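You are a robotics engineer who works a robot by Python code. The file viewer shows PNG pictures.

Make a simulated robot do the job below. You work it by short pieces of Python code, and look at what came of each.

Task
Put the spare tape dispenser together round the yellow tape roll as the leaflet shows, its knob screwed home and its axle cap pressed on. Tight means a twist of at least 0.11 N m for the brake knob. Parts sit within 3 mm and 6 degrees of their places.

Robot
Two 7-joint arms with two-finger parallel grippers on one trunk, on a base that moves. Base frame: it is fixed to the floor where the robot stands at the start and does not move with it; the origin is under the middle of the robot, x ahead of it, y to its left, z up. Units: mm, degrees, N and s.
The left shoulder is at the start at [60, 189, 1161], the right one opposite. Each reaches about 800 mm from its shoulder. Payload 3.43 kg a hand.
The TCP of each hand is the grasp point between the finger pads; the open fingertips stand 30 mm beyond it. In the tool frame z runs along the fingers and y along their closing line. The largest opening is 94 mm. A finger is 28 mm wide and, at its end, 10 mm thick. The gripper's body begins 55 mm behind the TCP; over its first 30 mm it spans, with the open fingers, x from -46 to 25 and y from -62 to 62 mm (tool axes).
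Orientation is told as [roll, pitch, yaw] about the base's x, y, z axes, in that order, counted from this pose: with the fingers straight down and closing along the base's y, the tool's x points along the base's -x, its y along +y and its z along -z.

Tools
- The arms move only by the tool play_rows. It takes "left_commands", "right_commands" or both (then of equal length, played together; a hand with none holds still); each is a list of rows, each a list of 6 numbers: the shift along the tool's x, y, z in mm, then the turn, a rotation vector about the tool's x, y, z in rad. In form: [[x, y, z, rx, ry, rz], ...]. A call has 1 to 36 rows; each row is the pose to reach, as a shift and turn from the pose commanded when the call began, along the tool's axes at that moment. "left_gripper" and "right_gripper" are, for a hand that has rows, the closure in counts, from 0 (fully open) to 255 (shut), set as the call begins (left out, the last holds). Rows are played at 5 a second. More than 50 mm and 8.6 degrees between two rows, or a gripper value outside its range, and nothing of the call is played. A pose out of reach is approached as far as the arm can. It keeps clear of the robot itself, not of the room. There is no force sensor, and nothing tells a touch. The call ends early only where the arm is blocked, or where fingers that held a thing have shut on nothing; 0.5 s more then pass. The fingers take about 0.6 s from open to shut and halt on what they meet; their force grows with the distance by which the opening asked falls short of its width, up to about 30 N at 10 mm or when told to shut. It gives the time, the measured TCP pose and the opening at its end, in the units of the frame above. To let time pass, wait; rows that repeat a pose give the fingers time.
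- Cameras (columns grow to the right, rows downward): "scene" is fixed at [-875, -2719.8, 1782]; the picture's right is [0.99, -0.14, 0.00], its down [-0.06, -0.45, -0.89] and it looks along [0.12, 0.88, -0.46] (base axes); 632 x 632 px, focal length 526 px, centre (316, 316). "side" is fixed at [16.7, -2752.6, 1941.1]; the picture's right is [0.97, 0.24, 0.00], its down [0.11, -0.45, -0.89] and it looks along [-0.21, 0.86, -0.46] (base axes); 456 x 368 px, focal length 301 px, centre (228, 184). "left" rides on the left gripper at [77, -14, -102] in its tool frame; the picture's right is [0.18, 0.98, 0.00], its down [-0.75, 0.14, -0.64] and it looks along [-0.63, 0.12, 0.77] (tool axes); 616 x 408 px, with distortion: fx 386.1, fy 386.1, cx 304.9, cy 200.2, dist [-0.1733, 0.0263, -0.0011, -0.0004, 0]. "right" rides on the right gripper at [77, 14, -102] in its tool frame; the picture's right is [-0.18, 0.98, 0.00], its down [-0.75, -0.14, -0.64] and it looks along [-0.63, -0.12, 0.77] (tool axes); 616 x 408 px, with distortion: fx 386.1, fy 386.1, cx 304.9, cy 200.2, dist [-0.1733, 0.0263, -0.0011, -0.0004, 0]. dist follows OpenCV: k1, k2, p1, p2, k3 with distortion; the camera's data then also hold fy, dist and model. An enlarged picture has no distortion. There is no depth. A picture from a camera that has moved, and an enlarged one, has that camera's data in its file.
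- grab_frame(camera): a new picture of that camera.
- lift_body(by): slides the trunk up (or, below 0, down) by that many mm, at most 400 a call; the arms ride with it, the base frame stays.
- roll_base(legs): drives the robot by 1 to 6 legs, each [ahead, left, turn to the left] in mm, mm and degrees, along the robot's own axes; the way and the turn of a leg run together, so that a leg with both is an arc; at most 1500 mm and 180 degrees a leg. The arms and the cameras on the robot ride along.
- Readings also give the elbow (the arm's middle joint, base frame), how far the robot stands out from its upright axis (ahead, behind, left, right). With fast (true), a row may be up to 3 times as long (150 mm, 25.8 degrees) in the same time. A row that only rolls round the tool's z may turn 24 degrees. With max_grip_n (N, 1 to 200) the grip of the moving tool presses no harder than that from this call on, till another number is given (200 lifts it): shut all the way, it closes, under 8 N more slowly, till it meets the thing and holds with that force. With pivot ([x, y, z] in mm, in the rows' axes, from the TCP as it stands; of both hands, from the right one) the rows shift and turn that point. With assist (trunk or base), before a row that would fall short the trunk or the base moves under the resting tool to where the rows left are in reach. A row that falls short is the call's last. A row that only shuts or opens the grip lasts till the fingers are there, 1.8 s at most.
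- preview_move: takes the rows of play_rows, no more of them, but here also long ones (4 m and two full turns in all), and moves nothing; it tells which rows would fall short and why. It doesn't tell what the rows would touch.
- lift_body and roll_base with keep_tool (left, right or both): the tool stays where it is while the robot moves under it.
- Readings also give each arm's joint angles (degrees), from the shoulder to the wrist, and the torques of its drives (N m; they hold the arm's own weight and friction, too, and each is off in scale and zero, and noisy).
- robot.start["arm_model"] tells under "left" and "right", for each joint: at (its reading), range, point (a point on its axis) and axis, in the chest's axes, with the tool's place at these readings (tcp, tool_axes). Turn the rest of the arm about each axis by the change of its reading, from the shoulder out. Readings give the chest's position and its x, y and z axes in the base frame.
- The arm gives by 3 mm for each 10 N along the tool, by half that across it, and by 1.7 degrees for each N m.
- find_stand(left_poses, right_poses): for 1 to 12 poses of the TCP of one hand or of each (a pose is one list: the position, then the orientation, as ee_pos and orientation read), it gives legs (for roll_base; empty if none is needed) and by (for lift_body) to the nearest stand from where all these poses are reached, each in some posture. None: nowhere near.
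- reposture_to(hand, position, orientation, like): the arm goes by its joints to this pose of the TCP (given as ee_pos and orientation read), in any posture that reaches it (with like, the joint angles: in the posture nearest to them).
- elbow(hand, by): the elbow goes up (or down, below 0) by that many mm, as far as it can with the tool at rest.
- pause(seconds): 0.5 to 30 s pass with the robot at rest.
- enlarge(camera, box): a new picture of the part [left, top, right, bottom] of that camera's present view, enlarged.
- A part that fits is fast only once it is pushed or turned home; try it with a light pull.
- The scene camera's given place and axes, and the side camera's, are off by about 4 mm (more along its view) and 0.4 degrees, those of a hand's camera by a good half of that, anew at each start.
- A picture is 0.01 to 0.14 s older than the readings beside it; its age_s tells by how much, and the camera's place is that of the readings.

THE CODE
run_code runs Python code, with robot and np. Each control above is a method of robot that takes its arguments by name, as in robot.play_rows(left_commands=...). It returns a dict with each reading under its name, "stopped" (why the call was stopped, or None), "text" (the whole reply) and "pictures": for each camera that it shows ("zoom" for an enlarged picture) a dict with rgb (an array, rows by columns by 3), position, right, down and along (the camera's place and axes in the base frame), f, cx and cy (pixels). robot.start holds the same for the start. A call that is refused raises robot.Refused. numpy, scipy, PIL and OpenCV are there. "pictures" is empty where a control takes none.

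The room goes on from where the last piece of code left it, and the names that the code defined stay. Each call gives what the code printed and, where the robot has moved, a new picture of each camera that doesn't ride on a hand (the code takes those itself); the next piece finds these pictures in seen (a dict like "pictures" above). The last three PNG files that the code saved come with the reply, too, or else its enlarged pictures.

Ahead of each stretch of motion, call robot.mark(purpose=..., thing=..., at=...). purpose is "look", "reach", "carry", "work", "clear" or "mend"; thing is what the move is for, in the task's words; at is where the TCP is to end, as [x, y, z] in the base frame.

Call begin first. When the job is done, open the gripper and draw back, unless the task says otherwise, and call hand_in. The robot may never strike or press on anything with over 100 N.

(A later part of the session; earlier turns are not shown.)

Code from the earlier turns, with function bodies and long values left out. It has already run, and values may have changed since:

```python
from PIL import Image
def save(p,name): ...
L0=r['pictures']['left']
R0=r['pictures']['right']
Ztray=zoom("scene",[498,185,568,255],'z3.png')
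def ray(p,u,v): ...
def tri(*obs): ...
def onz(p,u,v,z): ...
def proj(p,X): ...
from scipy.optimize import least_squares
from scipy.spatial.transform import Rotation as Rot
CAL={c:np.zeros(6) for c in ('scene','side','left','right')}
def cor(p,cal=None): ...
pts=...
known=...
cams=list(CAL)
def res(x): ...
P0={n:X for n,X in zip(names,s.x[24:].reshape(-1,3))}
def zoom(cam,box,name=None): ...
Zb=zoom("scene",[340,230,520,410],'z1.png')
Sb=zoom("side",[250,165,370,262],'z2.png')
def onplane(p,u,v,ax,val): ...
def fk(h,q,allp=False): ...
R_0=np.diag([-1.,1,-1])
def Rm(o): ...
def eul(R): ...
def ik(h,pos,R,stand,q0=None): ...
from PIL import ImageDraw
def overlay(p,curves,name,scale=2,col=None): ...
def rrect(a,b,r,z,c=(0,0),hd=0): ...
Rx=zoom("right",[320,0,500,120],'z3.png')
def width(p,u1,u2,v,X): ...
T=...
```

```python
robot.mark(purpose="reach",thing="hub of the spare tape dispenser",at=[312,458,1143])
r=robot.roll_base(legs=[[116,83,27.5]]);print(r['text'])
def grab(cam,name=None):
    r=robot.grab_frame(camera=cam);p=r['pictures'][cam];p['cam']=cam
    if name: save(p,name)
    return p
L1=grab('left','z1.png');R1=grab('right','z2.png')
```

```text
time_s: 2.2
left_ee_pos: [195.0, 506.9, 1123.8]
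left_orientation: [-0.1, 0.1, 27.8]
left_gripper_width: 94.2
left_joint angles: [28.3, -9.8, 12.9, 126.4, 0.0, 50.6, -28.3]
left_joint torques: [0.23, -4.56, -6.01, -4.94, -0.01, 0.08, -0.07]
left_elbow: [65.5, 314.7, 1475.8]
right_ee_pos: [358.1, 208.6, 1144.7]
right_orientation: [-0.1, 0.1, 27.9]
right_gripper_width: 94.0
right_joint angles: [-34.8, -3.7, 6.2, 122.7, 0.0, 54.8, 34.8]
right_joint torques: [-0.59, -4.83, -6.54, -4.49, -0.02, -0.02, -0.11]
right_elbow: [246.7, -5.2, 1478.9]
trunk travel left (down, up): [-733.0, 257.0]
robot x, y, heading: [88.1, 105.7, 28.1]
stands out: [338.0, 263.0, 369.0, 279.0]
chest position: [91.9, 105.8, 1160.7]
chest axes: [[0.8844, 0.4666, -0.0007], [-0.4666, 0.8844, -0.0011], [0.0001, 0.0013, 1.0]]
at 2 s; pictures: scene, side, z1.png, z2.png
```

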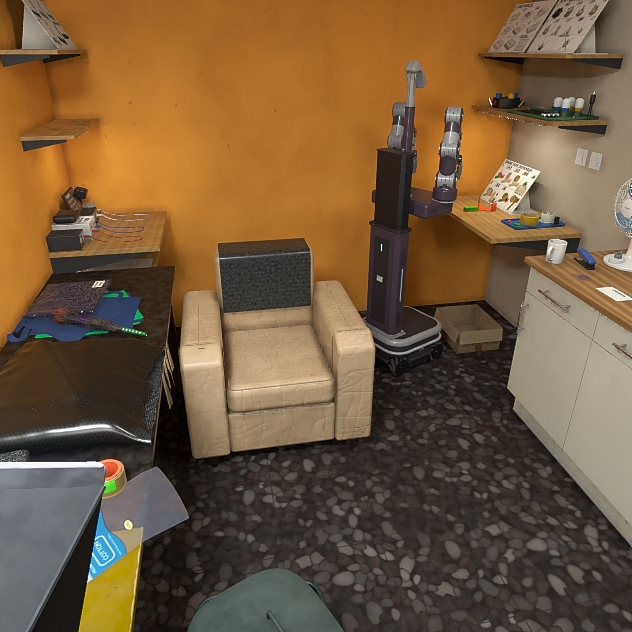

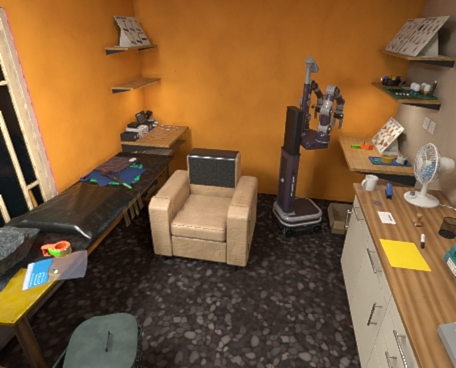

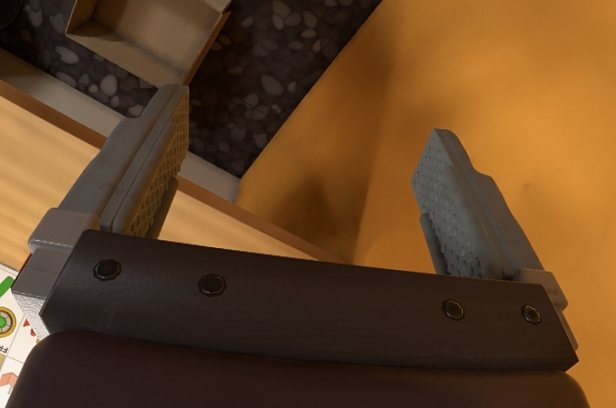

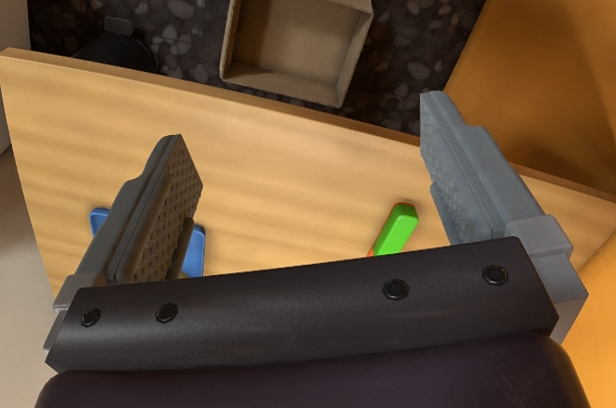

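```python
R1h=zoom('right',[360,190,460,256]);R1c=zoom('right',[0,30,90,90])
def leg(cur,tgt):
    th=np.radians(tgt[2]-cur[2]);h=np.radians(cur[2])+th/2
    d=np.array(tgt[:2])-cur[:2];k=1 if abs(th)<1e-6 else np.sin(th/2)/(th/2)
    return [float((d[0]*np.cos(h)+d[1]*np.sin(h))/k),float((-d[0]*np.sin(h)+d[1]*np.cos(h))/k),float(np.degrees(th))]
lg=leg(r['robot x, y, heading'],[122,245,55]);print(lg)
r=robot.roll_base(legs=[lg]);print(r['text']);last=r
Sb2=zoom("side",[260,160,380,257],'z1.png')
```

```text
[118.85254777694948, 82.51977937593948, 26.9]
time_s: 3.8
left_ee_pos: [32.9, 650.2, 1122.1]
left_orientation: [-0.3, 0.2, 55.2]
left_gripper_width: 94.2
left_joint angles: [28.4, -10.0, 12.8, 126.5, 0.1, 50.7, -28.4]
left_joint torques: [-0.33, -5.55, -6.08, -4.67, -0.04, 0.09, -0.03]
left_elbow: [3.0, 414.8, 1473.9]
right_ee_pos: [313.0, 460.8, 1143.9]
right_orientation: [-0.2, 0.2, 55.1]
right_gripper_width: 94.0
right_joint angles: [-34.8, -3.8, 6.2, 122.9, -0.1, 54.8, 34.8]
right_joint torques: [-0.29, -5.64, -6.7, -4.21, 0.04, 0.04, -0.13]
right_elbow: [312.8, 216.3, 1475.8]
trunk travel left (down, up): [-733.0, 257.0]
robot x, y, heading: [128.0, 246.0, 55.0]
stands out: [339.0, 243.0, 371.0, 277.0]
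chest position: [123.1, 247.4, 1161.1]
chest axes: [[0.573, 0.8196, -0.0026], [-0.8196, 0.573, -0.0027], [-0.0007, 0.0036, 1.0]]
at 4 s; pictures: scene, side, z1.png
```

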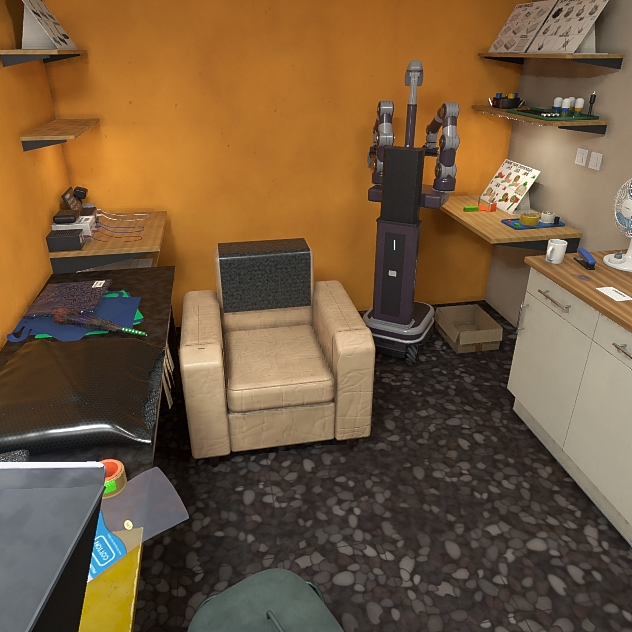

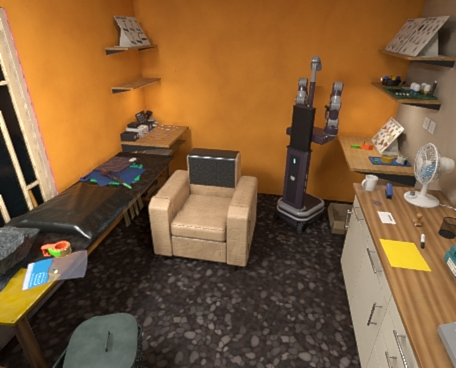

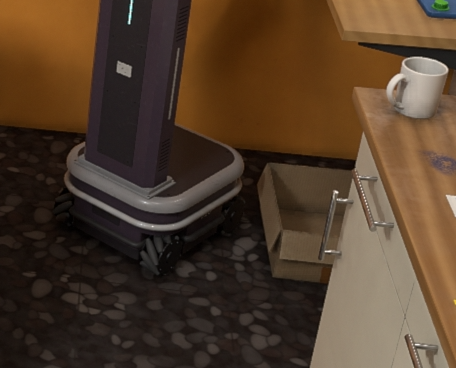

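```python
from scipy.interpolate import PchipInterpolator, CubicSpline
CMD={h:(np.array(last[h+'_ee_pos'],float),Rm(last[h+'_orientation'])) for h in ('left','right')}
def dense(h,wps):
    p0,R0_=CMD[h];e0=eul(R0_)
    K=[np.r_[p0,e0]]
    for p,o in wps:
        o=np.array(K[-1][3:] if o is None else o,float)
        K.append(np.r_[p,o])
    K=np.array(K)
    d=np.maximum(np.linalg.norm(np.diff(K[:,:3],axis=0),axis=1),3*np.linalg.norm(np.diff(K[:,3:],axis=0),axis=1))+1e-6
    s=np.r_[0,np.cumsum(d)]
    return PchipInterpolator(s,K)(np.linspace(0,s[-1],400))
def plan(left=None,right=None,v=35,w=6,n=None):
    D={h:dense(h,x) for h,x in (('left',left),('right',right)) if x}
    C={h:np.r_[0,np.cumsum(np.maximum(np.linalg.norm(np.diff(d[:,:3],axis=0),axis=1)/v,np.linalg.norm(np.diff(d[:,3:],axis=0),axis=1)/w)+1e-9)] for h,d in D.items()}
    if n is None: n=int(min(36,max(1,np.ceil(1.3*max(c[-1] for c in C.values())))))
    t=np.arange(1,n+1)/n;a=.23
    e=np.where(t<a,t*t/(2*a),np.where(t>1-a,1-a-(1-t)**2/(2*a),t-a/2))/(1-a)
    rows={};end={}
    for h,d in D.items():
        S=np.stack([np.interp(e*C[h][-1],C[h],d[:,k]) for k in range(6)],1)
        p0,R0_=CMD[h]
        rows[h+'_commands']=[[float(x) for x in np.r_[R0_.T@(s[:3]-p0),Rot.from_matrix(R0_.T@Rm(s[3:])).as_rotvec()]] for s in S]
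        end[h]=(S[-1,:3],Rm(S[-1,3:]))
    return rows,end
LOG=[]
def show(r,hs=('right',)):
    print('t',r['time_s'],'stopped',r['stopped'],'chest',r.get('chest position'))
    for h in hs:
        print(h,r[h+'_ee_pos'],r[h+'_orientation'],'w',r[h+'_gripper_width'],'meas-cmd',(np.array(r[h+'_ee_pos'])-CMD[h][0]).round(1),np.degrees(Rot.from_matrix(Rm(r[h+'_orientation'])@CMD[h][1].T).as_rotvec()).round(2))
        print('  q',r[h+'_joint angles'],'tau',r[h+'_joint torques'])
def go(left=None,right=None,v=35,w=6,n=None,**kw):
    global last
    rows,end=plan(left,right,v,w,n)
    r=robot.play_rows(**rows,**kw);last=r
    CMD.update(end);LOG.append((dict(CMD),{k:x for k,x in r.items() if k!='pictures'}))
    show(r,list(end))
    if r['stopped']: print(r['text'])
    return r
def prev(left=None,right=None,v=35,w=6,n=None):
    rows,end=plan(left,right,v,w,n);print(len(list(rows.values())[0]),robot.preview_move(**rows)['text'])
MOUNT={'left':([77,-14,-102],L0),'right':([77,14,-102],R0)}
def vcam(h,p,o):
    R=Rm(o);t,ref=MOUNT[h];q={k:v for k,v in ref.items() if k!='rgb'}
    for k in('right','down','along'): q[k]=R@R_0.T@ref[k]
    q['position']=np.array(p)+R@t;return q
X=[P0['main base'],P0['main tip'],P0['main tip']+[0,0,60],P0['roller base'],P0['roller tip'],P0['roller tip']+[0,0,60]]
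print(proj(vcam('left',[490,515,990],[0,-45,-14]),X).round(0).tolist())
print(proj(vcam('right',[620,370,1050],[0,-15,30]),X).round(0).tolist())
Y=[P0[k] for k in('cap','knob','roll','hub','roller')]
print(proj(vcam('right',[790,170,1030],[0,-25,0]),Y).round(0).tolist())
prev(left=[([300,610,1060],[0,-25,15]),([490,515,990],[0,-45,-14])],right=[([620,370,1050],[0,-15,30])])
prev(right=[([620,370,1050],[0,-15,30]),([910,128,990],[0,-30,-5]),([957,124,905],[0,-30,-5]),([968,44,905],[0,-30,-12])])
```

```text
[[329.0, 71.0], [316.0, 133.0], [307.0, 200.0], [253.0, 80.0], [241.0, 134.0], [232.0, 193.0]]
[[400.0, 86.0], [414.0, 130.0], [432.0, 191.0], [302.0, 92.0], [304.0, 137.0], [308.0, 199.0]]
[[165.0, -167.0], [58.0, -97.0], [203.0, 52.0], [276.0, 155.0], [197.0, 174.0]]
19 every row is in reach
34 every row is in reach
at 4 s; pictures: scene, side
```

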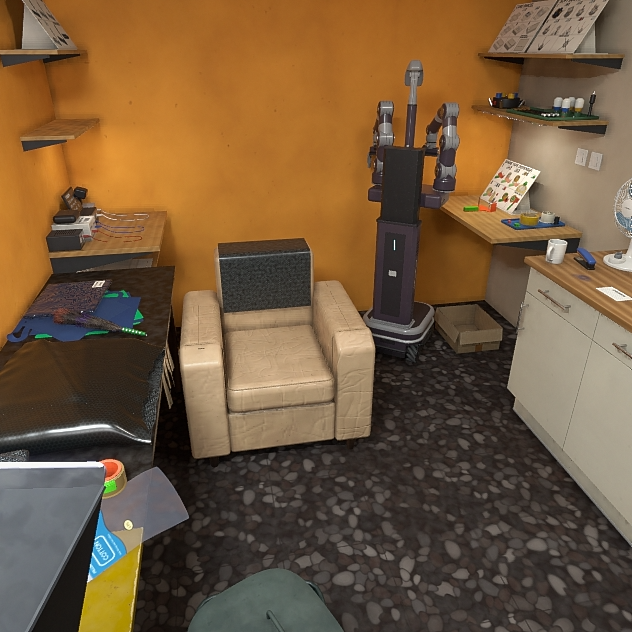

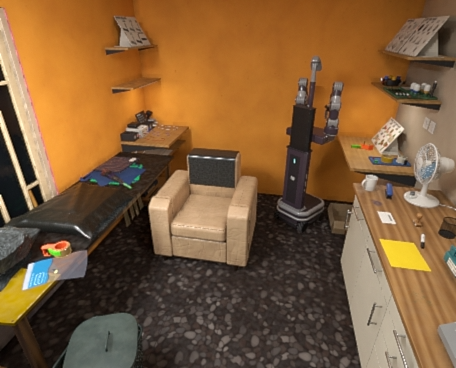

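```python
robot.mark(purpose="reach",thing="hub (right hand) and handle (left hand) of the spare tape dispenser",at=[605,335,1055])
r=go(left=[([300,610,1060],[0,-25,15]),([490,515,990],[0,-45,-14])],right=[([605,335,1055],[0,-17,38])])
L2=grab('left','z1.png');R2=grab('right','z2.png')
```

```text
t 8.8 stopped None chest [125.0, 244.7, 1158.7]
left [487.6, 510.7, 993.0] [0.6, -45.0, -14.4] w 94.2 meas-cmd [-2.4 -4.3  3. ] [ 0.41 -0.1   0.02]
  q [-32.3, 5.4, 67.6, 69.3, 92.6, 24.8, -120.9] tau [0.33, -10.66, -10.22, -5.01, 0.23, 0.46, -0.04]
right [605.0, 331.7, 1054.0] [0.0, -17.0, 37.9] w 94.0 meas-cmd [ 0.  -3.3 -1. ] [-0.  -0.  -0.1]
  q [30.8, 6.2, 8.4, 132.5, 13.9, 16.6, -26.4] tau [-0.79, -6.24, -6.81, -3.88, 0.04, -0.3, -0.08]
at 9 s; pictures: scene, side, z1.png, z2.png
```

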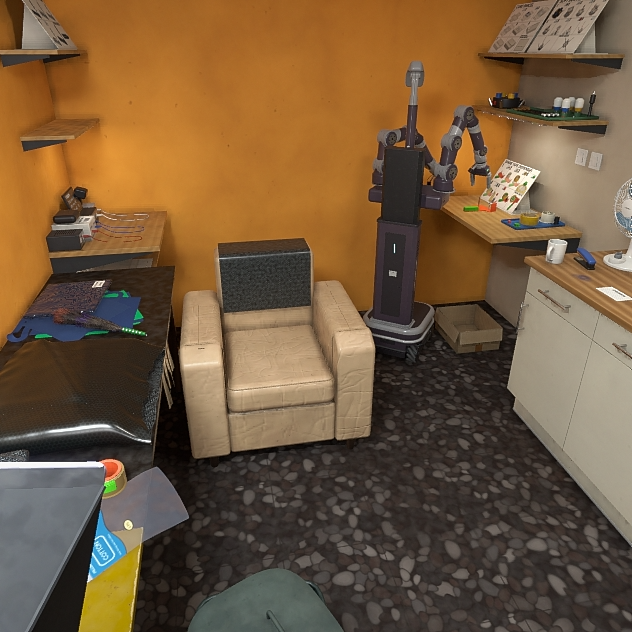

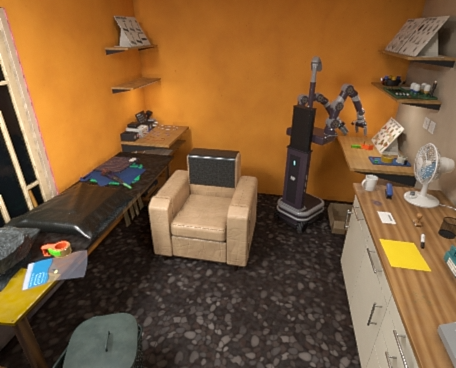

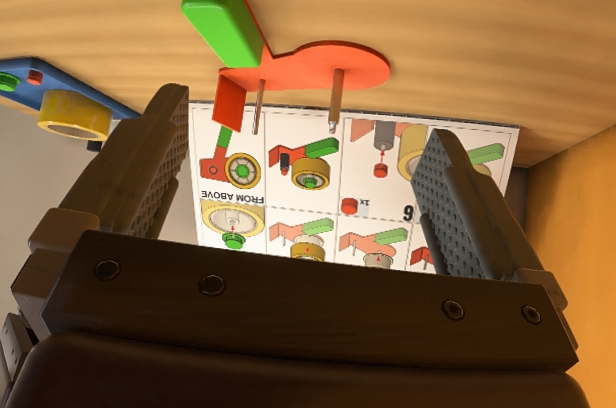

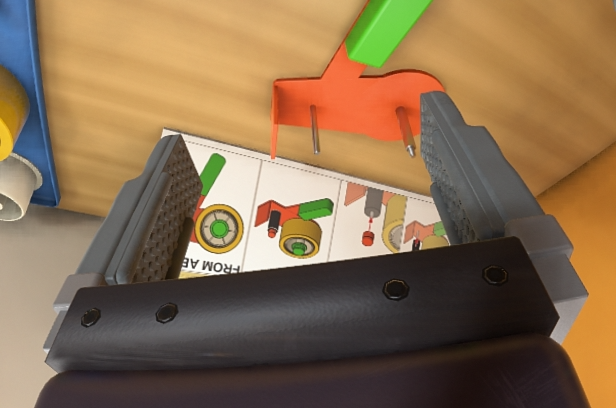

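```python
def zc(cam,u,v,w=104,name=None):
    W,H={'left':(616,408),'right':(616,408),'scene':(632,632),'side':(456,368)}[cam]
    h=w*H/W;l=min(max(0,u-w/2),W-w);t=min(max(0,v-h/2),H-h)
    return zoom(cam,[l,t,l+w,t+h],name)
L2a=zc('left',290,95,160,'z1.png');R2a=zc('right',345,120,170,'z2.png');L2b=zc('left',350,185,360,'z3.png')
R2b=zc('right',300,195,300)
L2m=zc('left',334,102,104);L2r=zc('left',257,106,104);R2m=zc('right',406,133,104);R2r=zc('right',312,130,104)
L2t=zc('left',70,105,140);R2t=zc('right',100,150,240)
```

```text
at 9 s; pictures: z1.png, z2.png, z3.png
```

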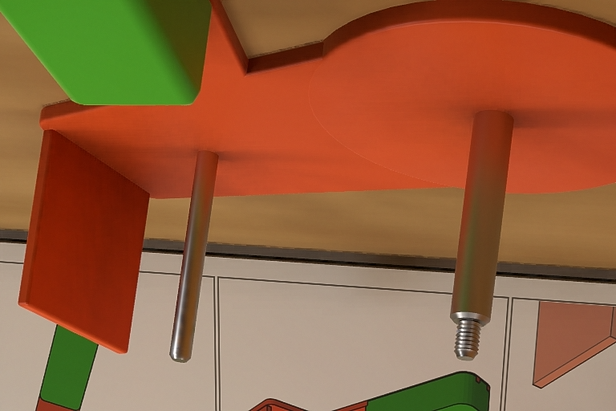

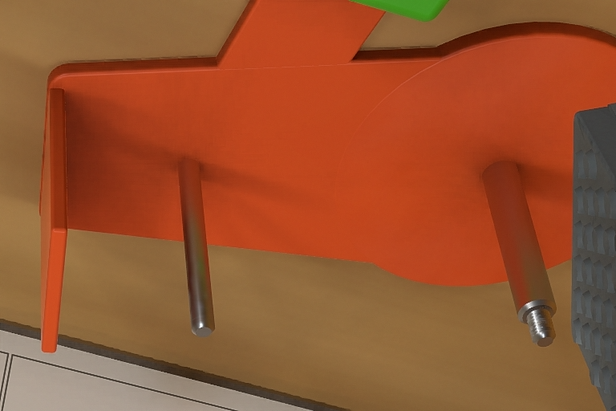

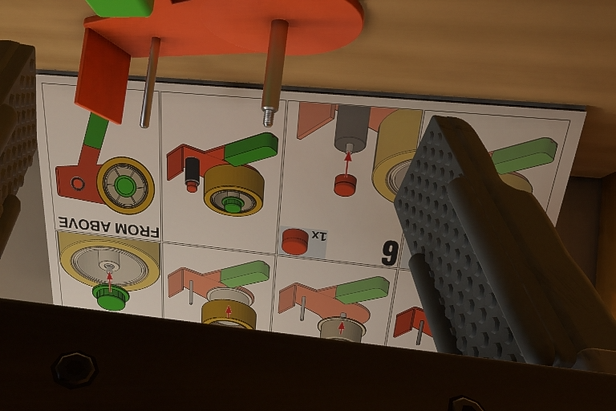

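```python
for n,a,b in [('main tip',(466,357),(544.5,341)),('roller tip',(180,359),(203.5,331.5)),('main base',(494,118),(501,174)),('roller base',(207,155),(189,165))]:
    print(n,tri((L2a,*a),(R2a,*b)))
# re-base my record of the commanded pose on the readings
for h in ('left','right'): CMD[h]=(np.array(last[h+'_ee_pos'],float),CMD[h][1])
robot.mark(purpose="reach",thing="hub",at=[885,135,1005])
r=go(right=[([885,135,1005],[0,-30,-5])])
R3=grab('right','z1.png')
u,v=proj(R3,P0['hub']-[0,20,25]);R3a=zc('right',u,v,260,'z2.png')
save(L2t,'z3.png')
```

```text
main tip (array([698.6, 501.3, 914.7]), [0.56, 0.56])
roller tip (array([732.5, 420.3, 913. ]), [0.78, 0.78])
main base (array([698.1, 501.5, 853.9]), [1.01, 1.01])
roller base (array([731.8, 420.3, 854.5]), [0.81, 0.81])
t 11.7 stopped None chest [126.7, 244.2, 1159.4]
right [887.2, 134.3, 1005.3] [0.2, -29.8, -5.1] w 94.0 meas-cmd [ 2.2 -0.7  0.3] [ 0.19  0.18 -0.  ]
  q [60.2, 45.2, 3.0, 86.3, 1.1, 15.6, -1.1] tau [-1.21, -13.91, -10.28, -5.13, -0.02, -0.68, -0.08]
at 12 s; pictures: scene, side, z1.png, z2.png, z3.png
```

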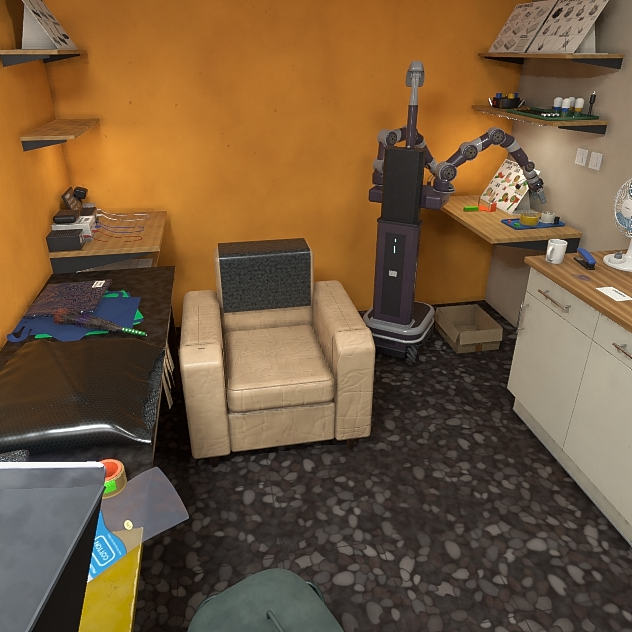

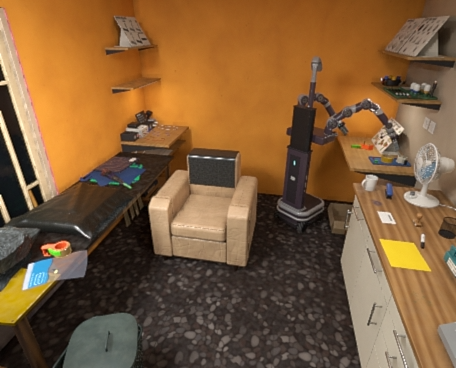

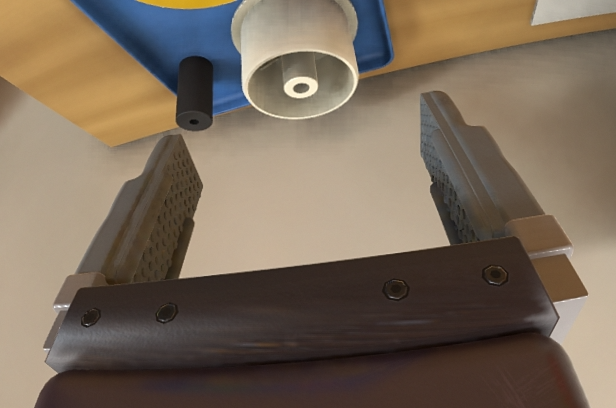

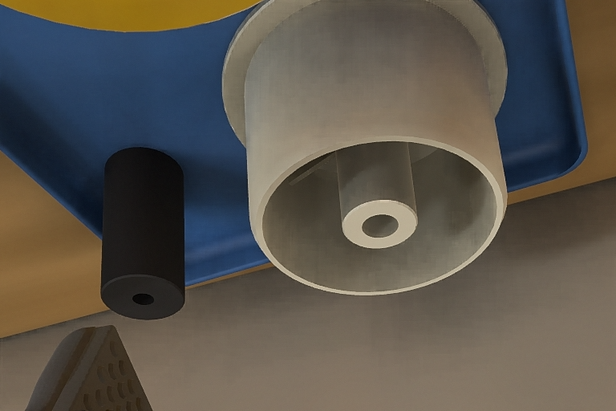

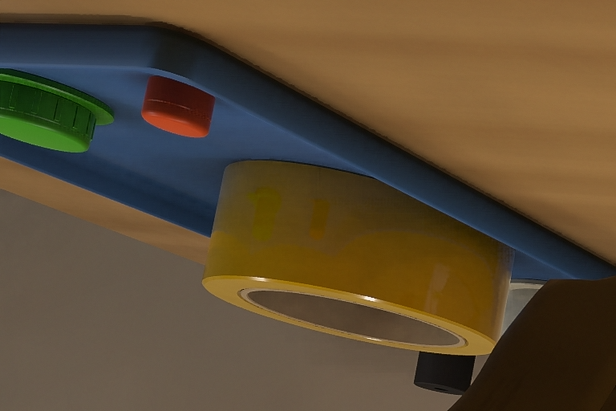

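```python
pts['main tip']+=[(L2a,466,357),(R2a,544.5,341)]
pts['roller tip']+=[(L2a,180,359),(R2a,203.5,331.5)]
pts['main base']+=[(L2a,494,118),(R2a,501,174)]
pts['roller base']+=[(L2a,207,155),(R2a,189,165)]
pts['blade top near']+=[(L2a,22,304),(R2a,59,232)]
pts['blade top far']+=[(L2a,124,352),(R2a,49,351)]
pts['hub']+=[(R3a,379.5,226)]
pts['roller']+=[(R3a,143,299),(L2t,441,389)]
pts['roll']+=[(L2t,351,317)]
pts['cap']+=[(L2t,174,127)]
pts['knob']+=[(L2t,39,139)]
def key(p): return (p['cam'],)+tuple(np.round(p['position'],1))
def BA(verbose=True):
    global P0,POSE
    names=list(pts);ks=sorted({key(p) for n in names for p,u,v in pts[n] if p['cam'] in('left','right')})
    nk=len(ks)
    # rays in each camera's own axes
    def pre(p,u,v):
        q=cor(p,{p['cam']:np.zeros(6)});M=np.stack([q['right'],q['down'],q['along']],1);o,d=ray(q,u,v)
        return cams.index(p['cam']),(ks.index(key(p)) if key(p) in ks else -1),M,o,M.T@d,p['f']
    O=[(i,)+pre(*ob) for i,n in enumerate(names) for ob in pts[n]]
    Kn=[(X,)+pre(p,u,v) for p,u,v,X in known]
    def res(x):
        C=x[:24].reshape(4,6);E=x[24:24+6*nk].reshape(-1,6);P=x[24+6*nk:].reshape(-1,3)
        r=[(C/np.array([[.4]*3+[4]*3]*2+[[.22]*3+[2.2]*3]*2)).ravel(),(E/np.array([.08]*3+[.5]*3)).ravel()]
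        def e(X,ci,ki,M,o,d,f):
            c=C[ci]+(E[ki] if ki>=0 else 0)
            dd=M@Rot.from_rotvec(np.radians(c[:3])).apply(d);v=X-o-M@c[3:]
            return np.cross(dd,v)/(1.2 if ci<2 else .15+1.0*np.linalg.norm(v)/f)
        r+=[e(P[ob[0]],*ob[1:]) for ob in O]+[e(*ob)/1.5 for ob in Kn]
        return np.concatenate(r)
    x0=np.concatenate([CAL[c] for c in cams]+[np.zeros(6*nk)]+[tri(*[(cor(p),u,v) for p,u,v in pts[n]])[0] for n in names])
    s=least_squares(res,x0,loss='soft_l1',f_scale=2)
    sd=np.sqrt(np.diag(np.linalg.inv(s.jac.T@s.jac)))
    for i,c in enumerate(cams):
        CAL[c]=s.x[6*i:6*i+6]; print(c,CAL[c].round(2),sd[6*i:6*i+6].round(2))
    P0={n:X for n,X in zip(names,s.x[24+6*nk:].reshape(-1,3))}
    if verbose:
        for n,e in zip(names,sd[24+6*nk:].reshape(-1,3)): print(n,P0[n].round(1),e.round(1))
    print('cost',s.cost,len(O))
del pts['handle end']
BA()
def circ(c,r,n=60,R=np.eye(3)):
    t=np.linspace(0,2*np.pi,n,endpoint=False);return np.array(c)+np.stack([r*np.cos(t),r*np.sin(t),0*t],1)@R.T
c=P0['hub'];cr=P0['roller']
overlay(R3a,[circ(c,5.3,20),circ(c-[0,0,3],36),circ([c[0],c[1],856],43),circ(cr,12.5,30),circ([cr[0],cr[1],853],12.5,30)],'z1.png')
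```

```text
scene [ 0.32  0.51  0.27 -0.89 -1.28 -1.93] [0.07 0.07 0.15 3.42 3.37 3.8 ]
side [ 0.04 -0.02 -0.16  2.37  0.8   1.74] [0.09 0.07 0.15 3.55 3.33 3.73]
left [-0.08 -0.21 -0.06 -0.74 -1.67 -0.58] [0.17 0.16 0.14 1.79 1.45 1.79]
right [ 0.01  0.1  -0.04 -1.23 -3.44 -3.62] [0.17 0.16 0.11 1.42 1.65 1.76]
main tip [694.8 498.8 914. ] [1.2 1.6 1.2]
roller tip [729.2 418.  912.2] [1.2 1.5 1.2]
main base [694.6 498.8 853.6] [1.2 1.6 1.3]
roller base [728.8 417.7 853.9] [1.2 1.5 1.3]
blade top near [720.4 374.6 903.5] [1.1 1.4 1.2]
blade top far [762.5 390.7 902.9] [1.2 1.5 1.3]
corner [ 493.2 -126.9  849.1] [1.4 1.6 1.3]
corner b [ 494.1 -127.3  821.5] [1.4 1.6 1.3]
cap [722.3 124.8 866.8] [1.2 1.7 1.4]
knob [735.2  58.5 869.5] [1.2 1.8 1.4]
roll [833.5 104.1 901.1] [1.2 1.7 1.5]
hub [962.2 121.3 904.4] [1.3 1.4 1.7]
roller [971.9  40.9 903.3] [1.3 1.6 1.7]
leaf BR [819.2 294.4 852.9] [2.9 6.4 2.6]
tray FL [684.2 153.4 865.2] [2.6 6.  2.5]
leaf TR [ 964.2  296.9 1115.1] [3.3 6.9 2.4]
leaf BL [800.9 708.3 848.4] [3.1 7.8 2.8]
cost 24.12022701935858 58
at 12 s; pictures: z1.png
```

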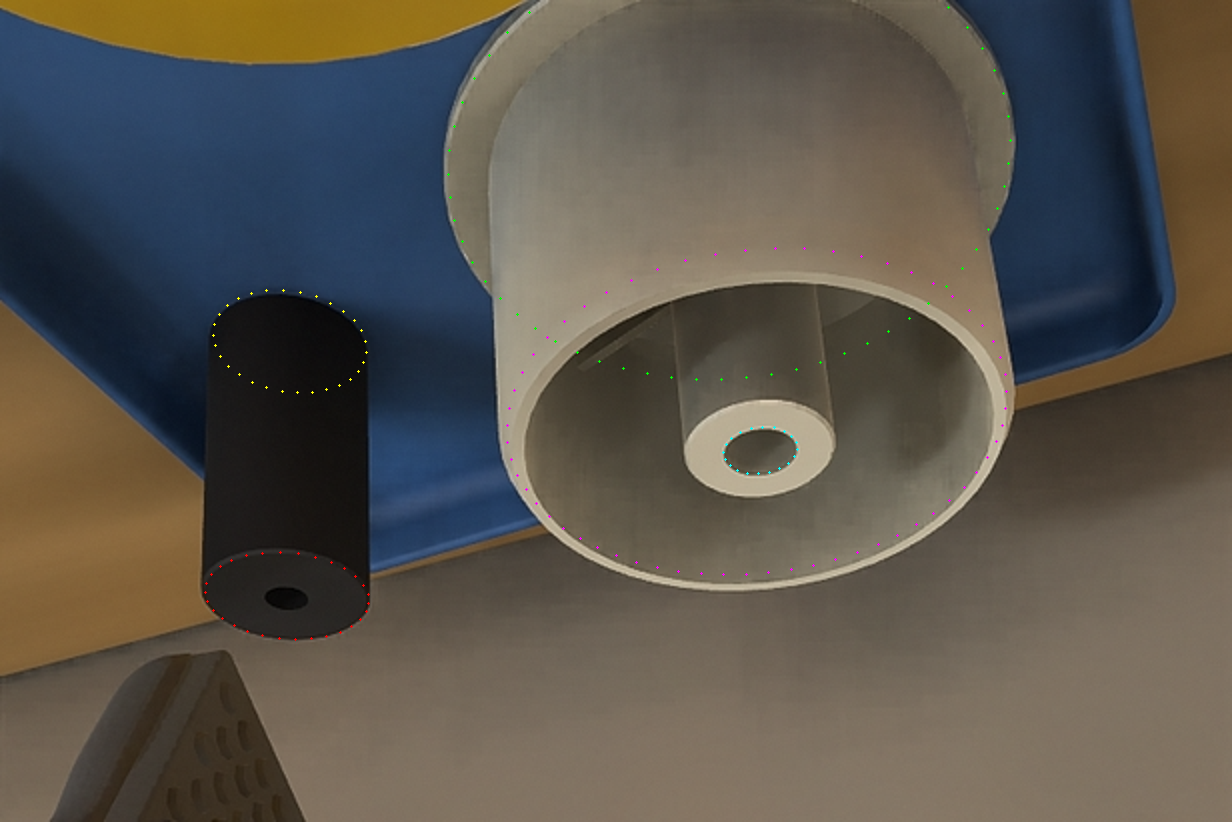

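```python
def tool(h,r=None):
    r=r or last; return np.array(r[h+'_ee_pos'],float),Rm(r[h+'_orientation'])
def toolof(p):
    # tool pose as implied by the picture's own camera data
    t,ref=MOUNT[p['cam']]
    M=np.stack([p['right'],p['down'],p['along']],1);R=M@MT[p['cam']].T
    U,_,Vt=np.linalg.svd(R);R=U@Vt
    return np.array(p['position'])-R@TT[p['cam']],R
MT={};TT={}
for h,p in (('left',L0),('right',R0)):
    t,R=tool(h,robot.start);MT[h]=R.T@np.stack([p['right'],p['down'],p['along']],1);TT[h]=R.T@(p['position']-t);print(h,TT[h],MT[h].T.round(4))
t,R=tool('right');print(R.T@(R3['position']-t),(R.T@np.stack([R3['right'],R3['down'],R3['along']],1)).T.round(4))
def fingers(p,w):
    t,R=toolof(p);P=[]
    for s in(-1,1):
        for x in np.linspace(-14,14,15): P+=[[x,s*w/2,30],[x,s*(w/2+10),30]]
        for z in np.linspace(-30,30,31): P+=[[14,s*w/2,z],[-14,s*w/2,z],[14,s*(w/2+10),z]]
    return np.array(P)@R.T+t
Rf1=zc('right',165,185,170);Rf2=zc('right',455,140,170)
overlay(Rf1,[fingers(Rf1,94)],'z1.png');overlay(Rf2,[fingers(Rf2,94)],'z2.png')
SC={'left':[zc('left',u,v,104) for u,v in[(106,269),(211,285),(453,310),(531,314)]],'right':[zc('right',u,v,104) for u,v in[(91,317),(166,313),(396,289),(494,274)]]}
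Image.fromarray(np.vstack([np.hstack([p['rgb'][105:305,208:408] for p in SC[h]]) for h in SC])).resize((1600,800)).save('z3.png')
```

```text
left [  76.6  -13.4 -102.6] [[ 1.852e-01  9.827e-01 -1.000e-04]
 [-7.533e-01  1.419e-01 -6.422e-01]
 [-6.311e-01  1.190e-01  7.665e-01]]
right [  76.27825665   15.12183622 -102.09357292] [[-1.846e-01  9.828e-01 -9.000e-04]
 [-7.524e-01 -1.420e-01 -6.432e-01]
 [-6.322e-01 -1.181e-01  7.657e-01]]
[  77.19582217   13.84270867 -104.5477616 ] [[-1.843e-01  9.829e-01 -4.000e-04]
 [-7.538e-01 -1.416e-01 -6.416e-01]
 [-6.307e-01 -1.180e-01  7.670e-01]]
at 12 s; pictures: z1.png, z2.png, z3.png
```

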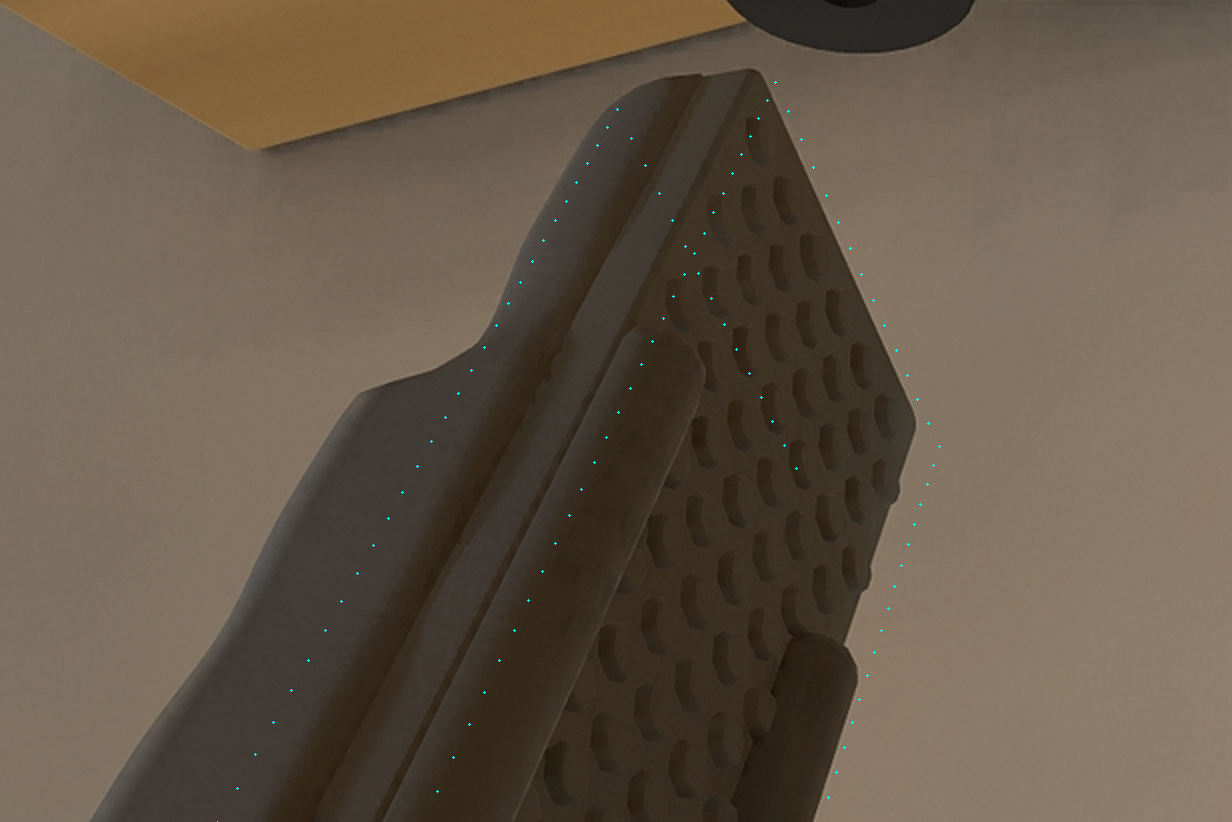

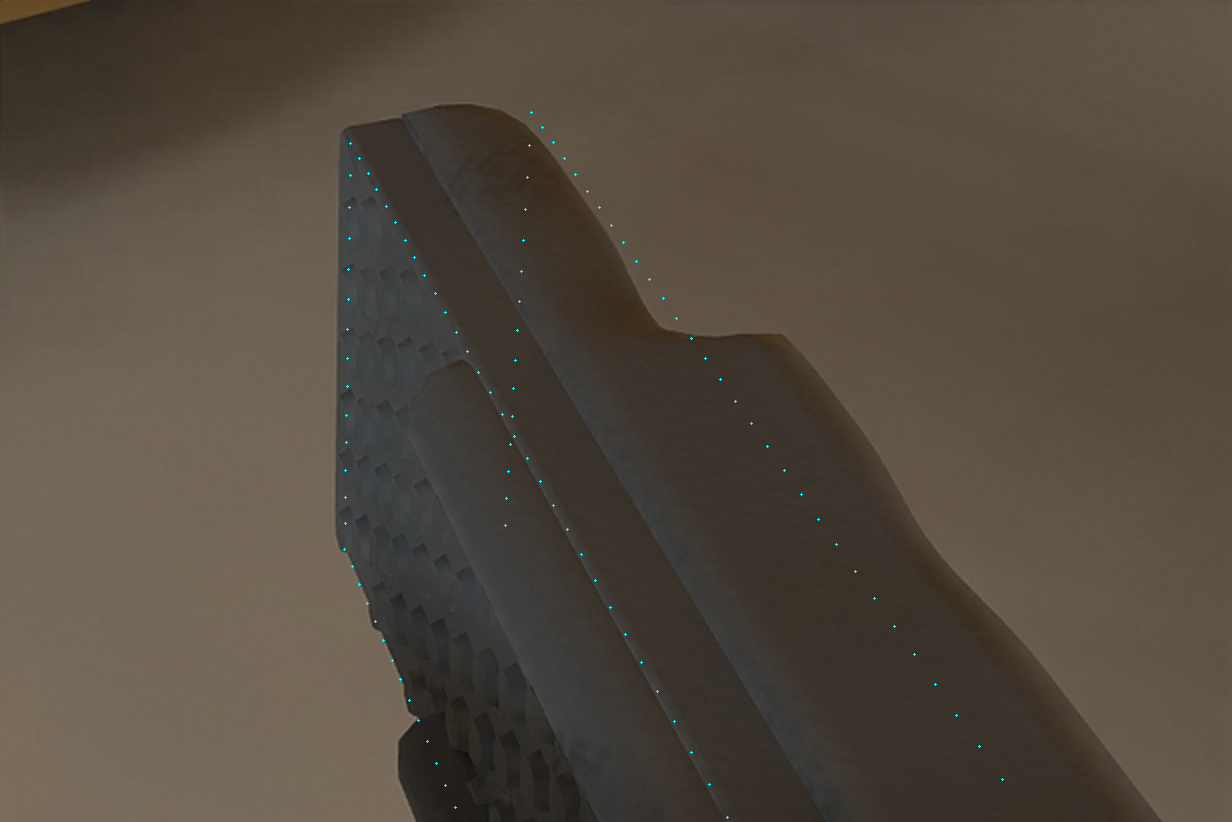

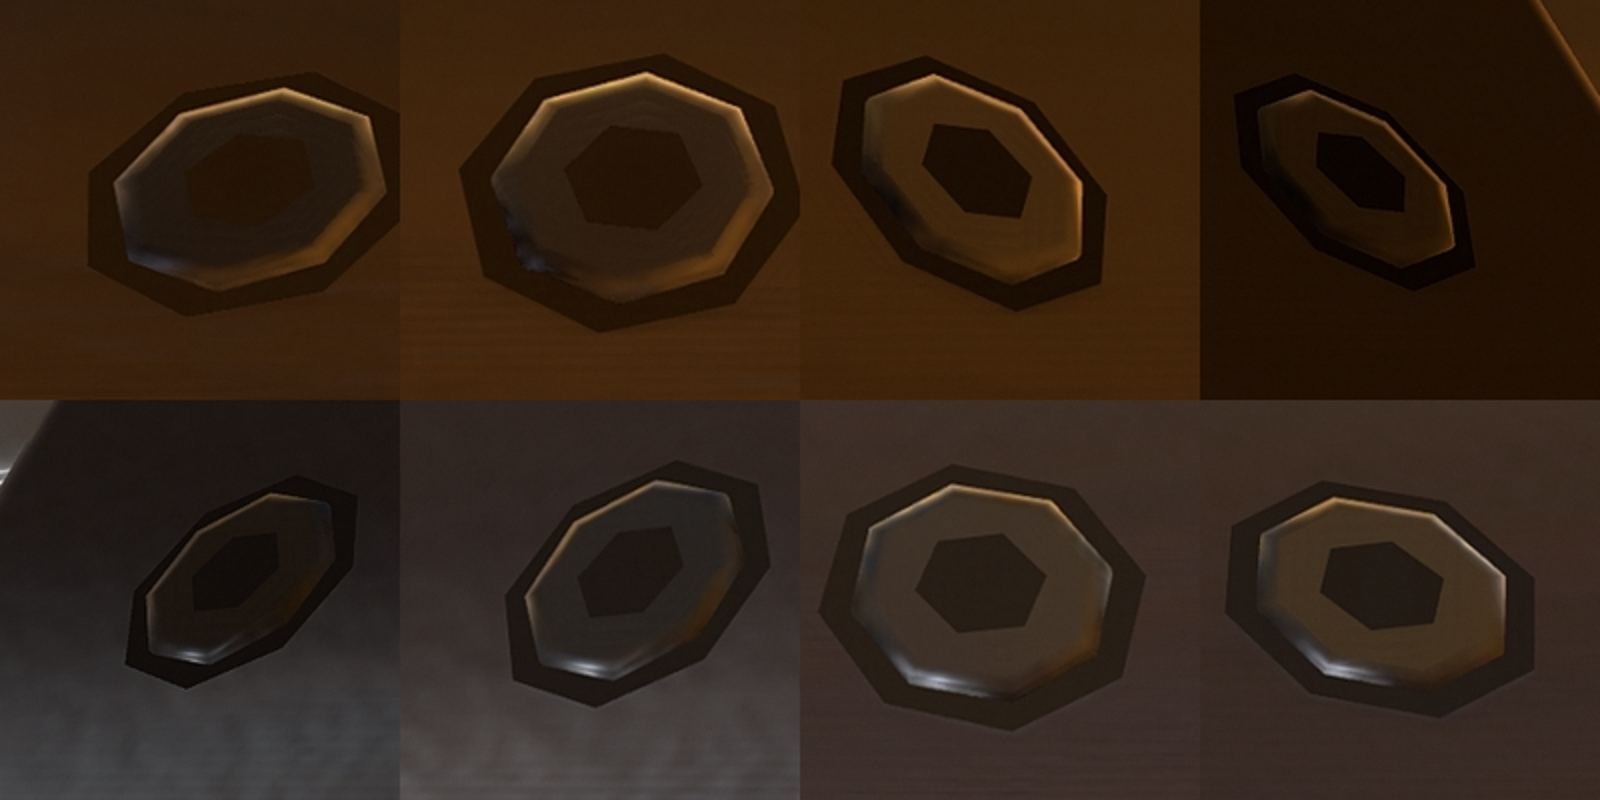

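```python
TT={'left':np.array([77.,-14,-102]),'right':np.array([77.,14,-102])}
print([p['position'] for p in (R3,R3a,Rf1,Rf2,SC['right'][3])])
print([p['position'] for p in (L2,L2a,L2t,SC['left'][3])])
for p in (R0,R1,R2,R3,L0,L1,L2,SC['left'][3]):
    t,R=toolof(p);print(p['cam'],t.round(1),eul(R).round(2))
g=robot.grab_frame(camera='right');print({k:v for k,v in g.items() if k!='pictures'})
Lf1=zc('left',155,135,170);Lf2=zc('left',450,180,170)
overlay(Lf1,[fingers(Lf1,94)],'z1.png');overlay(Lf2,[fingers(Lf2,94)],'z2.png')
```

```text
[array([ 769.9,  158.3, 1057.7]), array([ 769.9,  158.3, 1057.7]), array([ 769.9,  158.3, 1057.7]), array([ 769.9,  158.3, 1057.7]), array([ 769.9,  158.3, 1057.7])]
[array([ 360.1,  526.1, 1009.8]), array([ 360.1,  526.1, 1009.8]), array([ 360.1,  526.1, 1009.8]), array([ 360.6,  526.6, 1010. ])]
right [ 284.1  -32.4 1143.6] [-0.1  0.1  0. ]
right [ 357.7  210.3 1144.1] [-0.06  0.23 27.91]
right [ 605.1  333.  1055.9] [ -0.   -16.93  37.94]
right [ 885.7  134.3 1007.2] [  0.18 -29.68  -5.08]
left [ 277.8  307.1 1123.6] [-0.  0. -0.]
left [ 193.   506.1 1123.4] [-0.14  0.07 27.72]
left [486.3 509.1 992.1] [  0.71 -44.95 -14.58]
left [486.8 509.5 992.3] [  0.72 -44.94 -14.59]
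{'stopped': None, 'text': 'taken', 'taken': ''}
at 12 s; pictures: z1.png, z2.png
```

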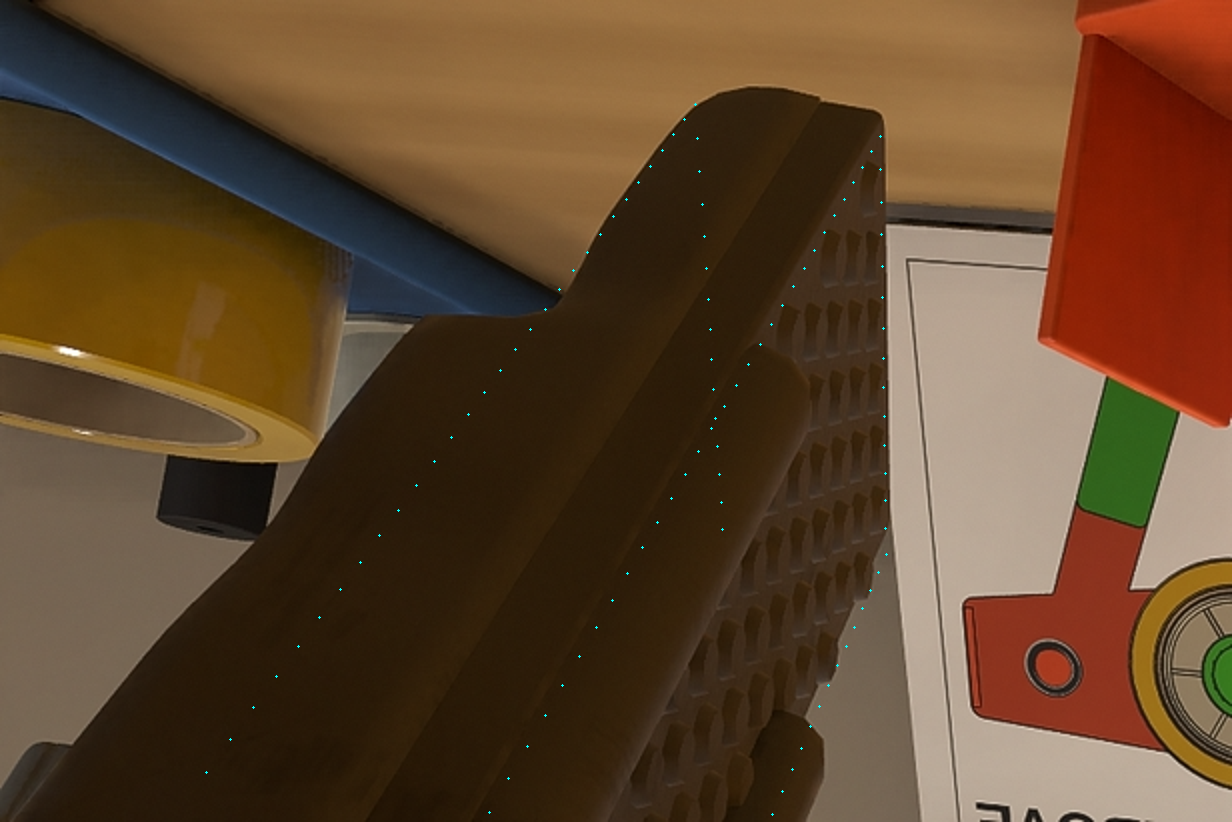

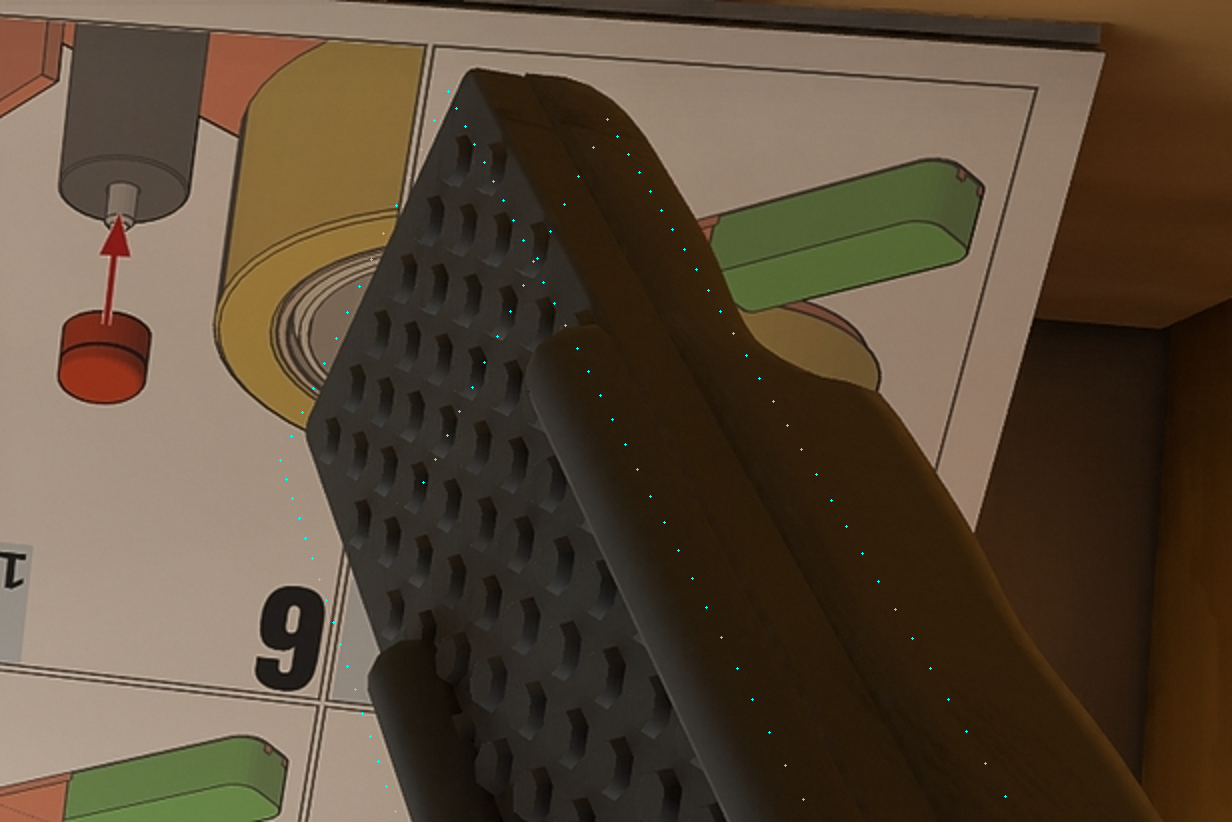

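```python
TOBS=[]
for h,L in (('left',[(250,180),(233,178),(177,171),(161,172)]),('right',[(236,172),(230,172),(181,183),(182,186)])):
    for i,(x,y) in enumerate(L): TOBS.append((SC[h][i],208+x/2-.25,105+y/2-.25,i))
for p,x,y,i in [(Rf1,757,66,4),(Rf1,918,424,5),(Rf2,342,127,6),(Rf2,336,545,7),(Lf1,884,110,4),(Lf1,889,522,5),(Lf2,468,68,6),(Lf2,305,430,7)]: TOBS.append((p,x/2-.25,y/2-.25,i))
def BA(verbose=True):
    global P0,GEO
    names=list(pts);ks=sorted({key(p) for n in names for p,u,v in pts[n] if p['cam'] in('left','right')})
    nk=len(ks)
    def pre(p,u,v):
        q=cor(p,{p['cam']:np.zeros(6)});M=np.stack([q['right'],q['down'],q['along']],1);o,d=ray(q,u,v)
        return cams.index(p['cam']),(ks.index(key(p)) if key(p) in ks else -1),M,o,M.T@d,p['f']
    O=[(i,)+pre(*ob) for i,n in enumerate(names) for ob in pts[n]]
    Kn=[(X,)+pre(p,u,v) for p,u,v,X in known]
    To=[(i,cams.index(p['cam']),-1,MT[p['cam']],TT[p['cam']],pre(p,u,v)[4],p['f']) for p,u,v,i in TOBS]
    g0=np.array([20,42,25,-65,14,47.5,30.]);gs=np.array([10,10,10,10,.4,.6,.4])
    def res(x):
        C=x[:24].reshape(4,6);g=x[24:31];E=x[31:31+6*nk].reshape(-1,6);P=x[31+6*nk:].reshape(-1,3)
        G=np.array([[g[0],-g[1],g[3]],[g[0],-g[2],g[3]],[g[0],g[2],g[3]],[g[0],g[1],g[3]],[g[4],-g[5],g[6]],[-g[4],-g[5],g[6]],[g[4],g[5],g[6]],[-g[4],g[5],g[6]]])
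        r=[(C/np.array([[.4]*3+[4]*3]*2+[[.22]*3+[2.2,2.2,3.5]]*2)).ravel(),(E/np.array([.07]*3+[.8]*3)).ravel(),(g-g0)/gs]
        def e(X,ci,ki,M,o,d,f):
            c=C[ci]+(E[ki] if ki>=0 else 0)
            dd=M@Rot.from_rotvec(np.radians(c[:3])).apply(d);v=X-o-M@c[3:]
            return np.cross(dd,v)/(1.2 if ci<2 else .1+1.0*np.linalg.norm(v)/f)
        r+=[e(P[ob[0]],*ob[1:]) for ob in O]+[e(*ob)/1.5 for ob in Kn]+[e(G[ob[0]],*ob[1:])*(3 if ob[0]<4 else 1) for ob in To]
        return np.concatenate(r)
    x0=np.concatenate([CAL[c] for c in cams]+[g0,np.zeros(6*nk)]+[tri(*[(cor(p),u,v) for p,u,v in pts[n]])[0] for n in names])
    s=least_squares(res,x0)
    s=least_squares(res,s.x,loss='soft_l1',f_scale=2)
    sd=np.sqrt(np.diag(np.linalg.inv(s.jac.T@s.jac)))
    for i,c in enumerate(cams):
        CAL[c]=s.x[6*i:6*i+6]; print(c,CAL[c].round(2),sd[6*i:6*i+6].round(2))
    GEO=s.x[24:31];print(GEO.round(2))
    P0={n:X for n,X in zip(names,s.x[31+6*nk:].reshape(-1,3))}
    if verbose:
        for n,e in zip(names,sd[31+6*nk:].reshape(-1,3)): print(n,P0[n].round(1),e.round(1))
    print('cost',s.cost,len(O))
BA()
```

```text
scene [ 0.33  0.52  0.12  0.55  0.52 -0.88] [0.06 0.06 0.12 3.31 3.19 3.66]
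side [ 0.01 -0.01 -0.32  3.58  1.33  2.18] [0.08 0.07 0.12 3.66 3.29 3.77]
left [-0.24 -0.13  0.05 -1.79 -0.39 -1.01] [0.12 0.09 0.04 0.24 0.45 1.16]
right [ 0.03  0.02 -0.14  1.21 -1.74 -4.65] [0.12 0.09 0.04 0.24 0.45 1.19]
[ 24.53  39.5   21.69 -63.61  13.84  47.74  30.09]
main tip [694.4 499.2 915.7] [1.  0.8 0.8]
roller tip [728.9 418.6 913.9] [1.  0.7 0.8]
main base [694.3 499.3 855.3] [1.  0.8 0.9]
roller base [728.6 418.3 855.5] [1.  0.7 0.9]
blade top near [720.2 375.2 905.1] [0.9 0.7 0.8]
blade top far [762.3 391.4 904.6] [1.  0.7 0.9]
corner [ 494.5 -125.8  850. ] [1.  1.  1.1]
corner b [ 495.2 -126.3  822.4] [1.  1.  1.1]
cap [722.6 125.8 868.2] [1.  1.2 0.9]
knob [735.7  59.7 870.9] [1.  1.3 1. ]
roll [833.7 105.2 902.6] [1.1 1.2 1.1]
hub [962.6 123.1 906.1] [1.2 0.8 1.2]
roller [972.3  42.4 905.1] [1.1 1.  1.1]
leaf BR [819.4 295.3 854.6] [2.8 6.3 2.4]
tray FL [684.5 154.3 866.6] [2.5 5.9 2.3]
leaf TR [ 963.7  298.  1117.1] [3.3 6.8 2.1]
leaf BL [800.5 709.  850.1] [3.  7.7 2.6]
cost 35.500546995162296 58
at 12 s; pictures: none, as the robot has not moved
```

```python
def rebase(h,d): CMD[h]=(CMD[h][0]+np.array(d,float),CMD[h][1])
rebase('right',[1,-.2,1.1])
def cnt(w): return int(round(255*(1-w/94)))
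oH=[0,-30,-5];RH=Rm(oH)
gH=np.array([962.6,123.1,892.5])-20*RH[:,2]
robot.mark(purpose="reach",thing="hub",at=gH.round(1).tolist())
r=go(right=[(gH-55*RH[:,2],oH),(gH-28*RH[:,2],oH),(gH,oH)],v=20,right_gripper=cnt(88))
R4=grab('right');print(toolof(R4)[0].round(1))
c=P0['hub']
overlay(R4,[circ(c,5.3,20),circ(c,35.5),circ([c[0],c[1],856],43.5)],'z1.png')
Z4=zc('scene',545,208,60,'z2.png')
u,v=proj(cor(R4),c);R4a=zc('right',u,v,120,'z3.png')
u,v=proj(cor(R4),P0['roller']);R4b=zc('right',u,v,120)
```

```text
t 13.8 stopped None chest [127.0, 244.2, 1159.4]
right [952.6, 123.3, 908.2] [0.2, -29.6, -5.0] w 88.0 meas-cmd [-0.  -0.7 -1.6] [0.21 0.38 0.1 ]
  q [60.6, 69.6, -0.3, 60.8, 1.4, 20.0, -1.8] tau [-0.8, -17.32, -10.98, -4.79, 0.02, -0.68, -0.12]
[953.1 124.8 909.7]
at 14 s; pictures: scene, side, z1.png, z2.png, z3.png
```

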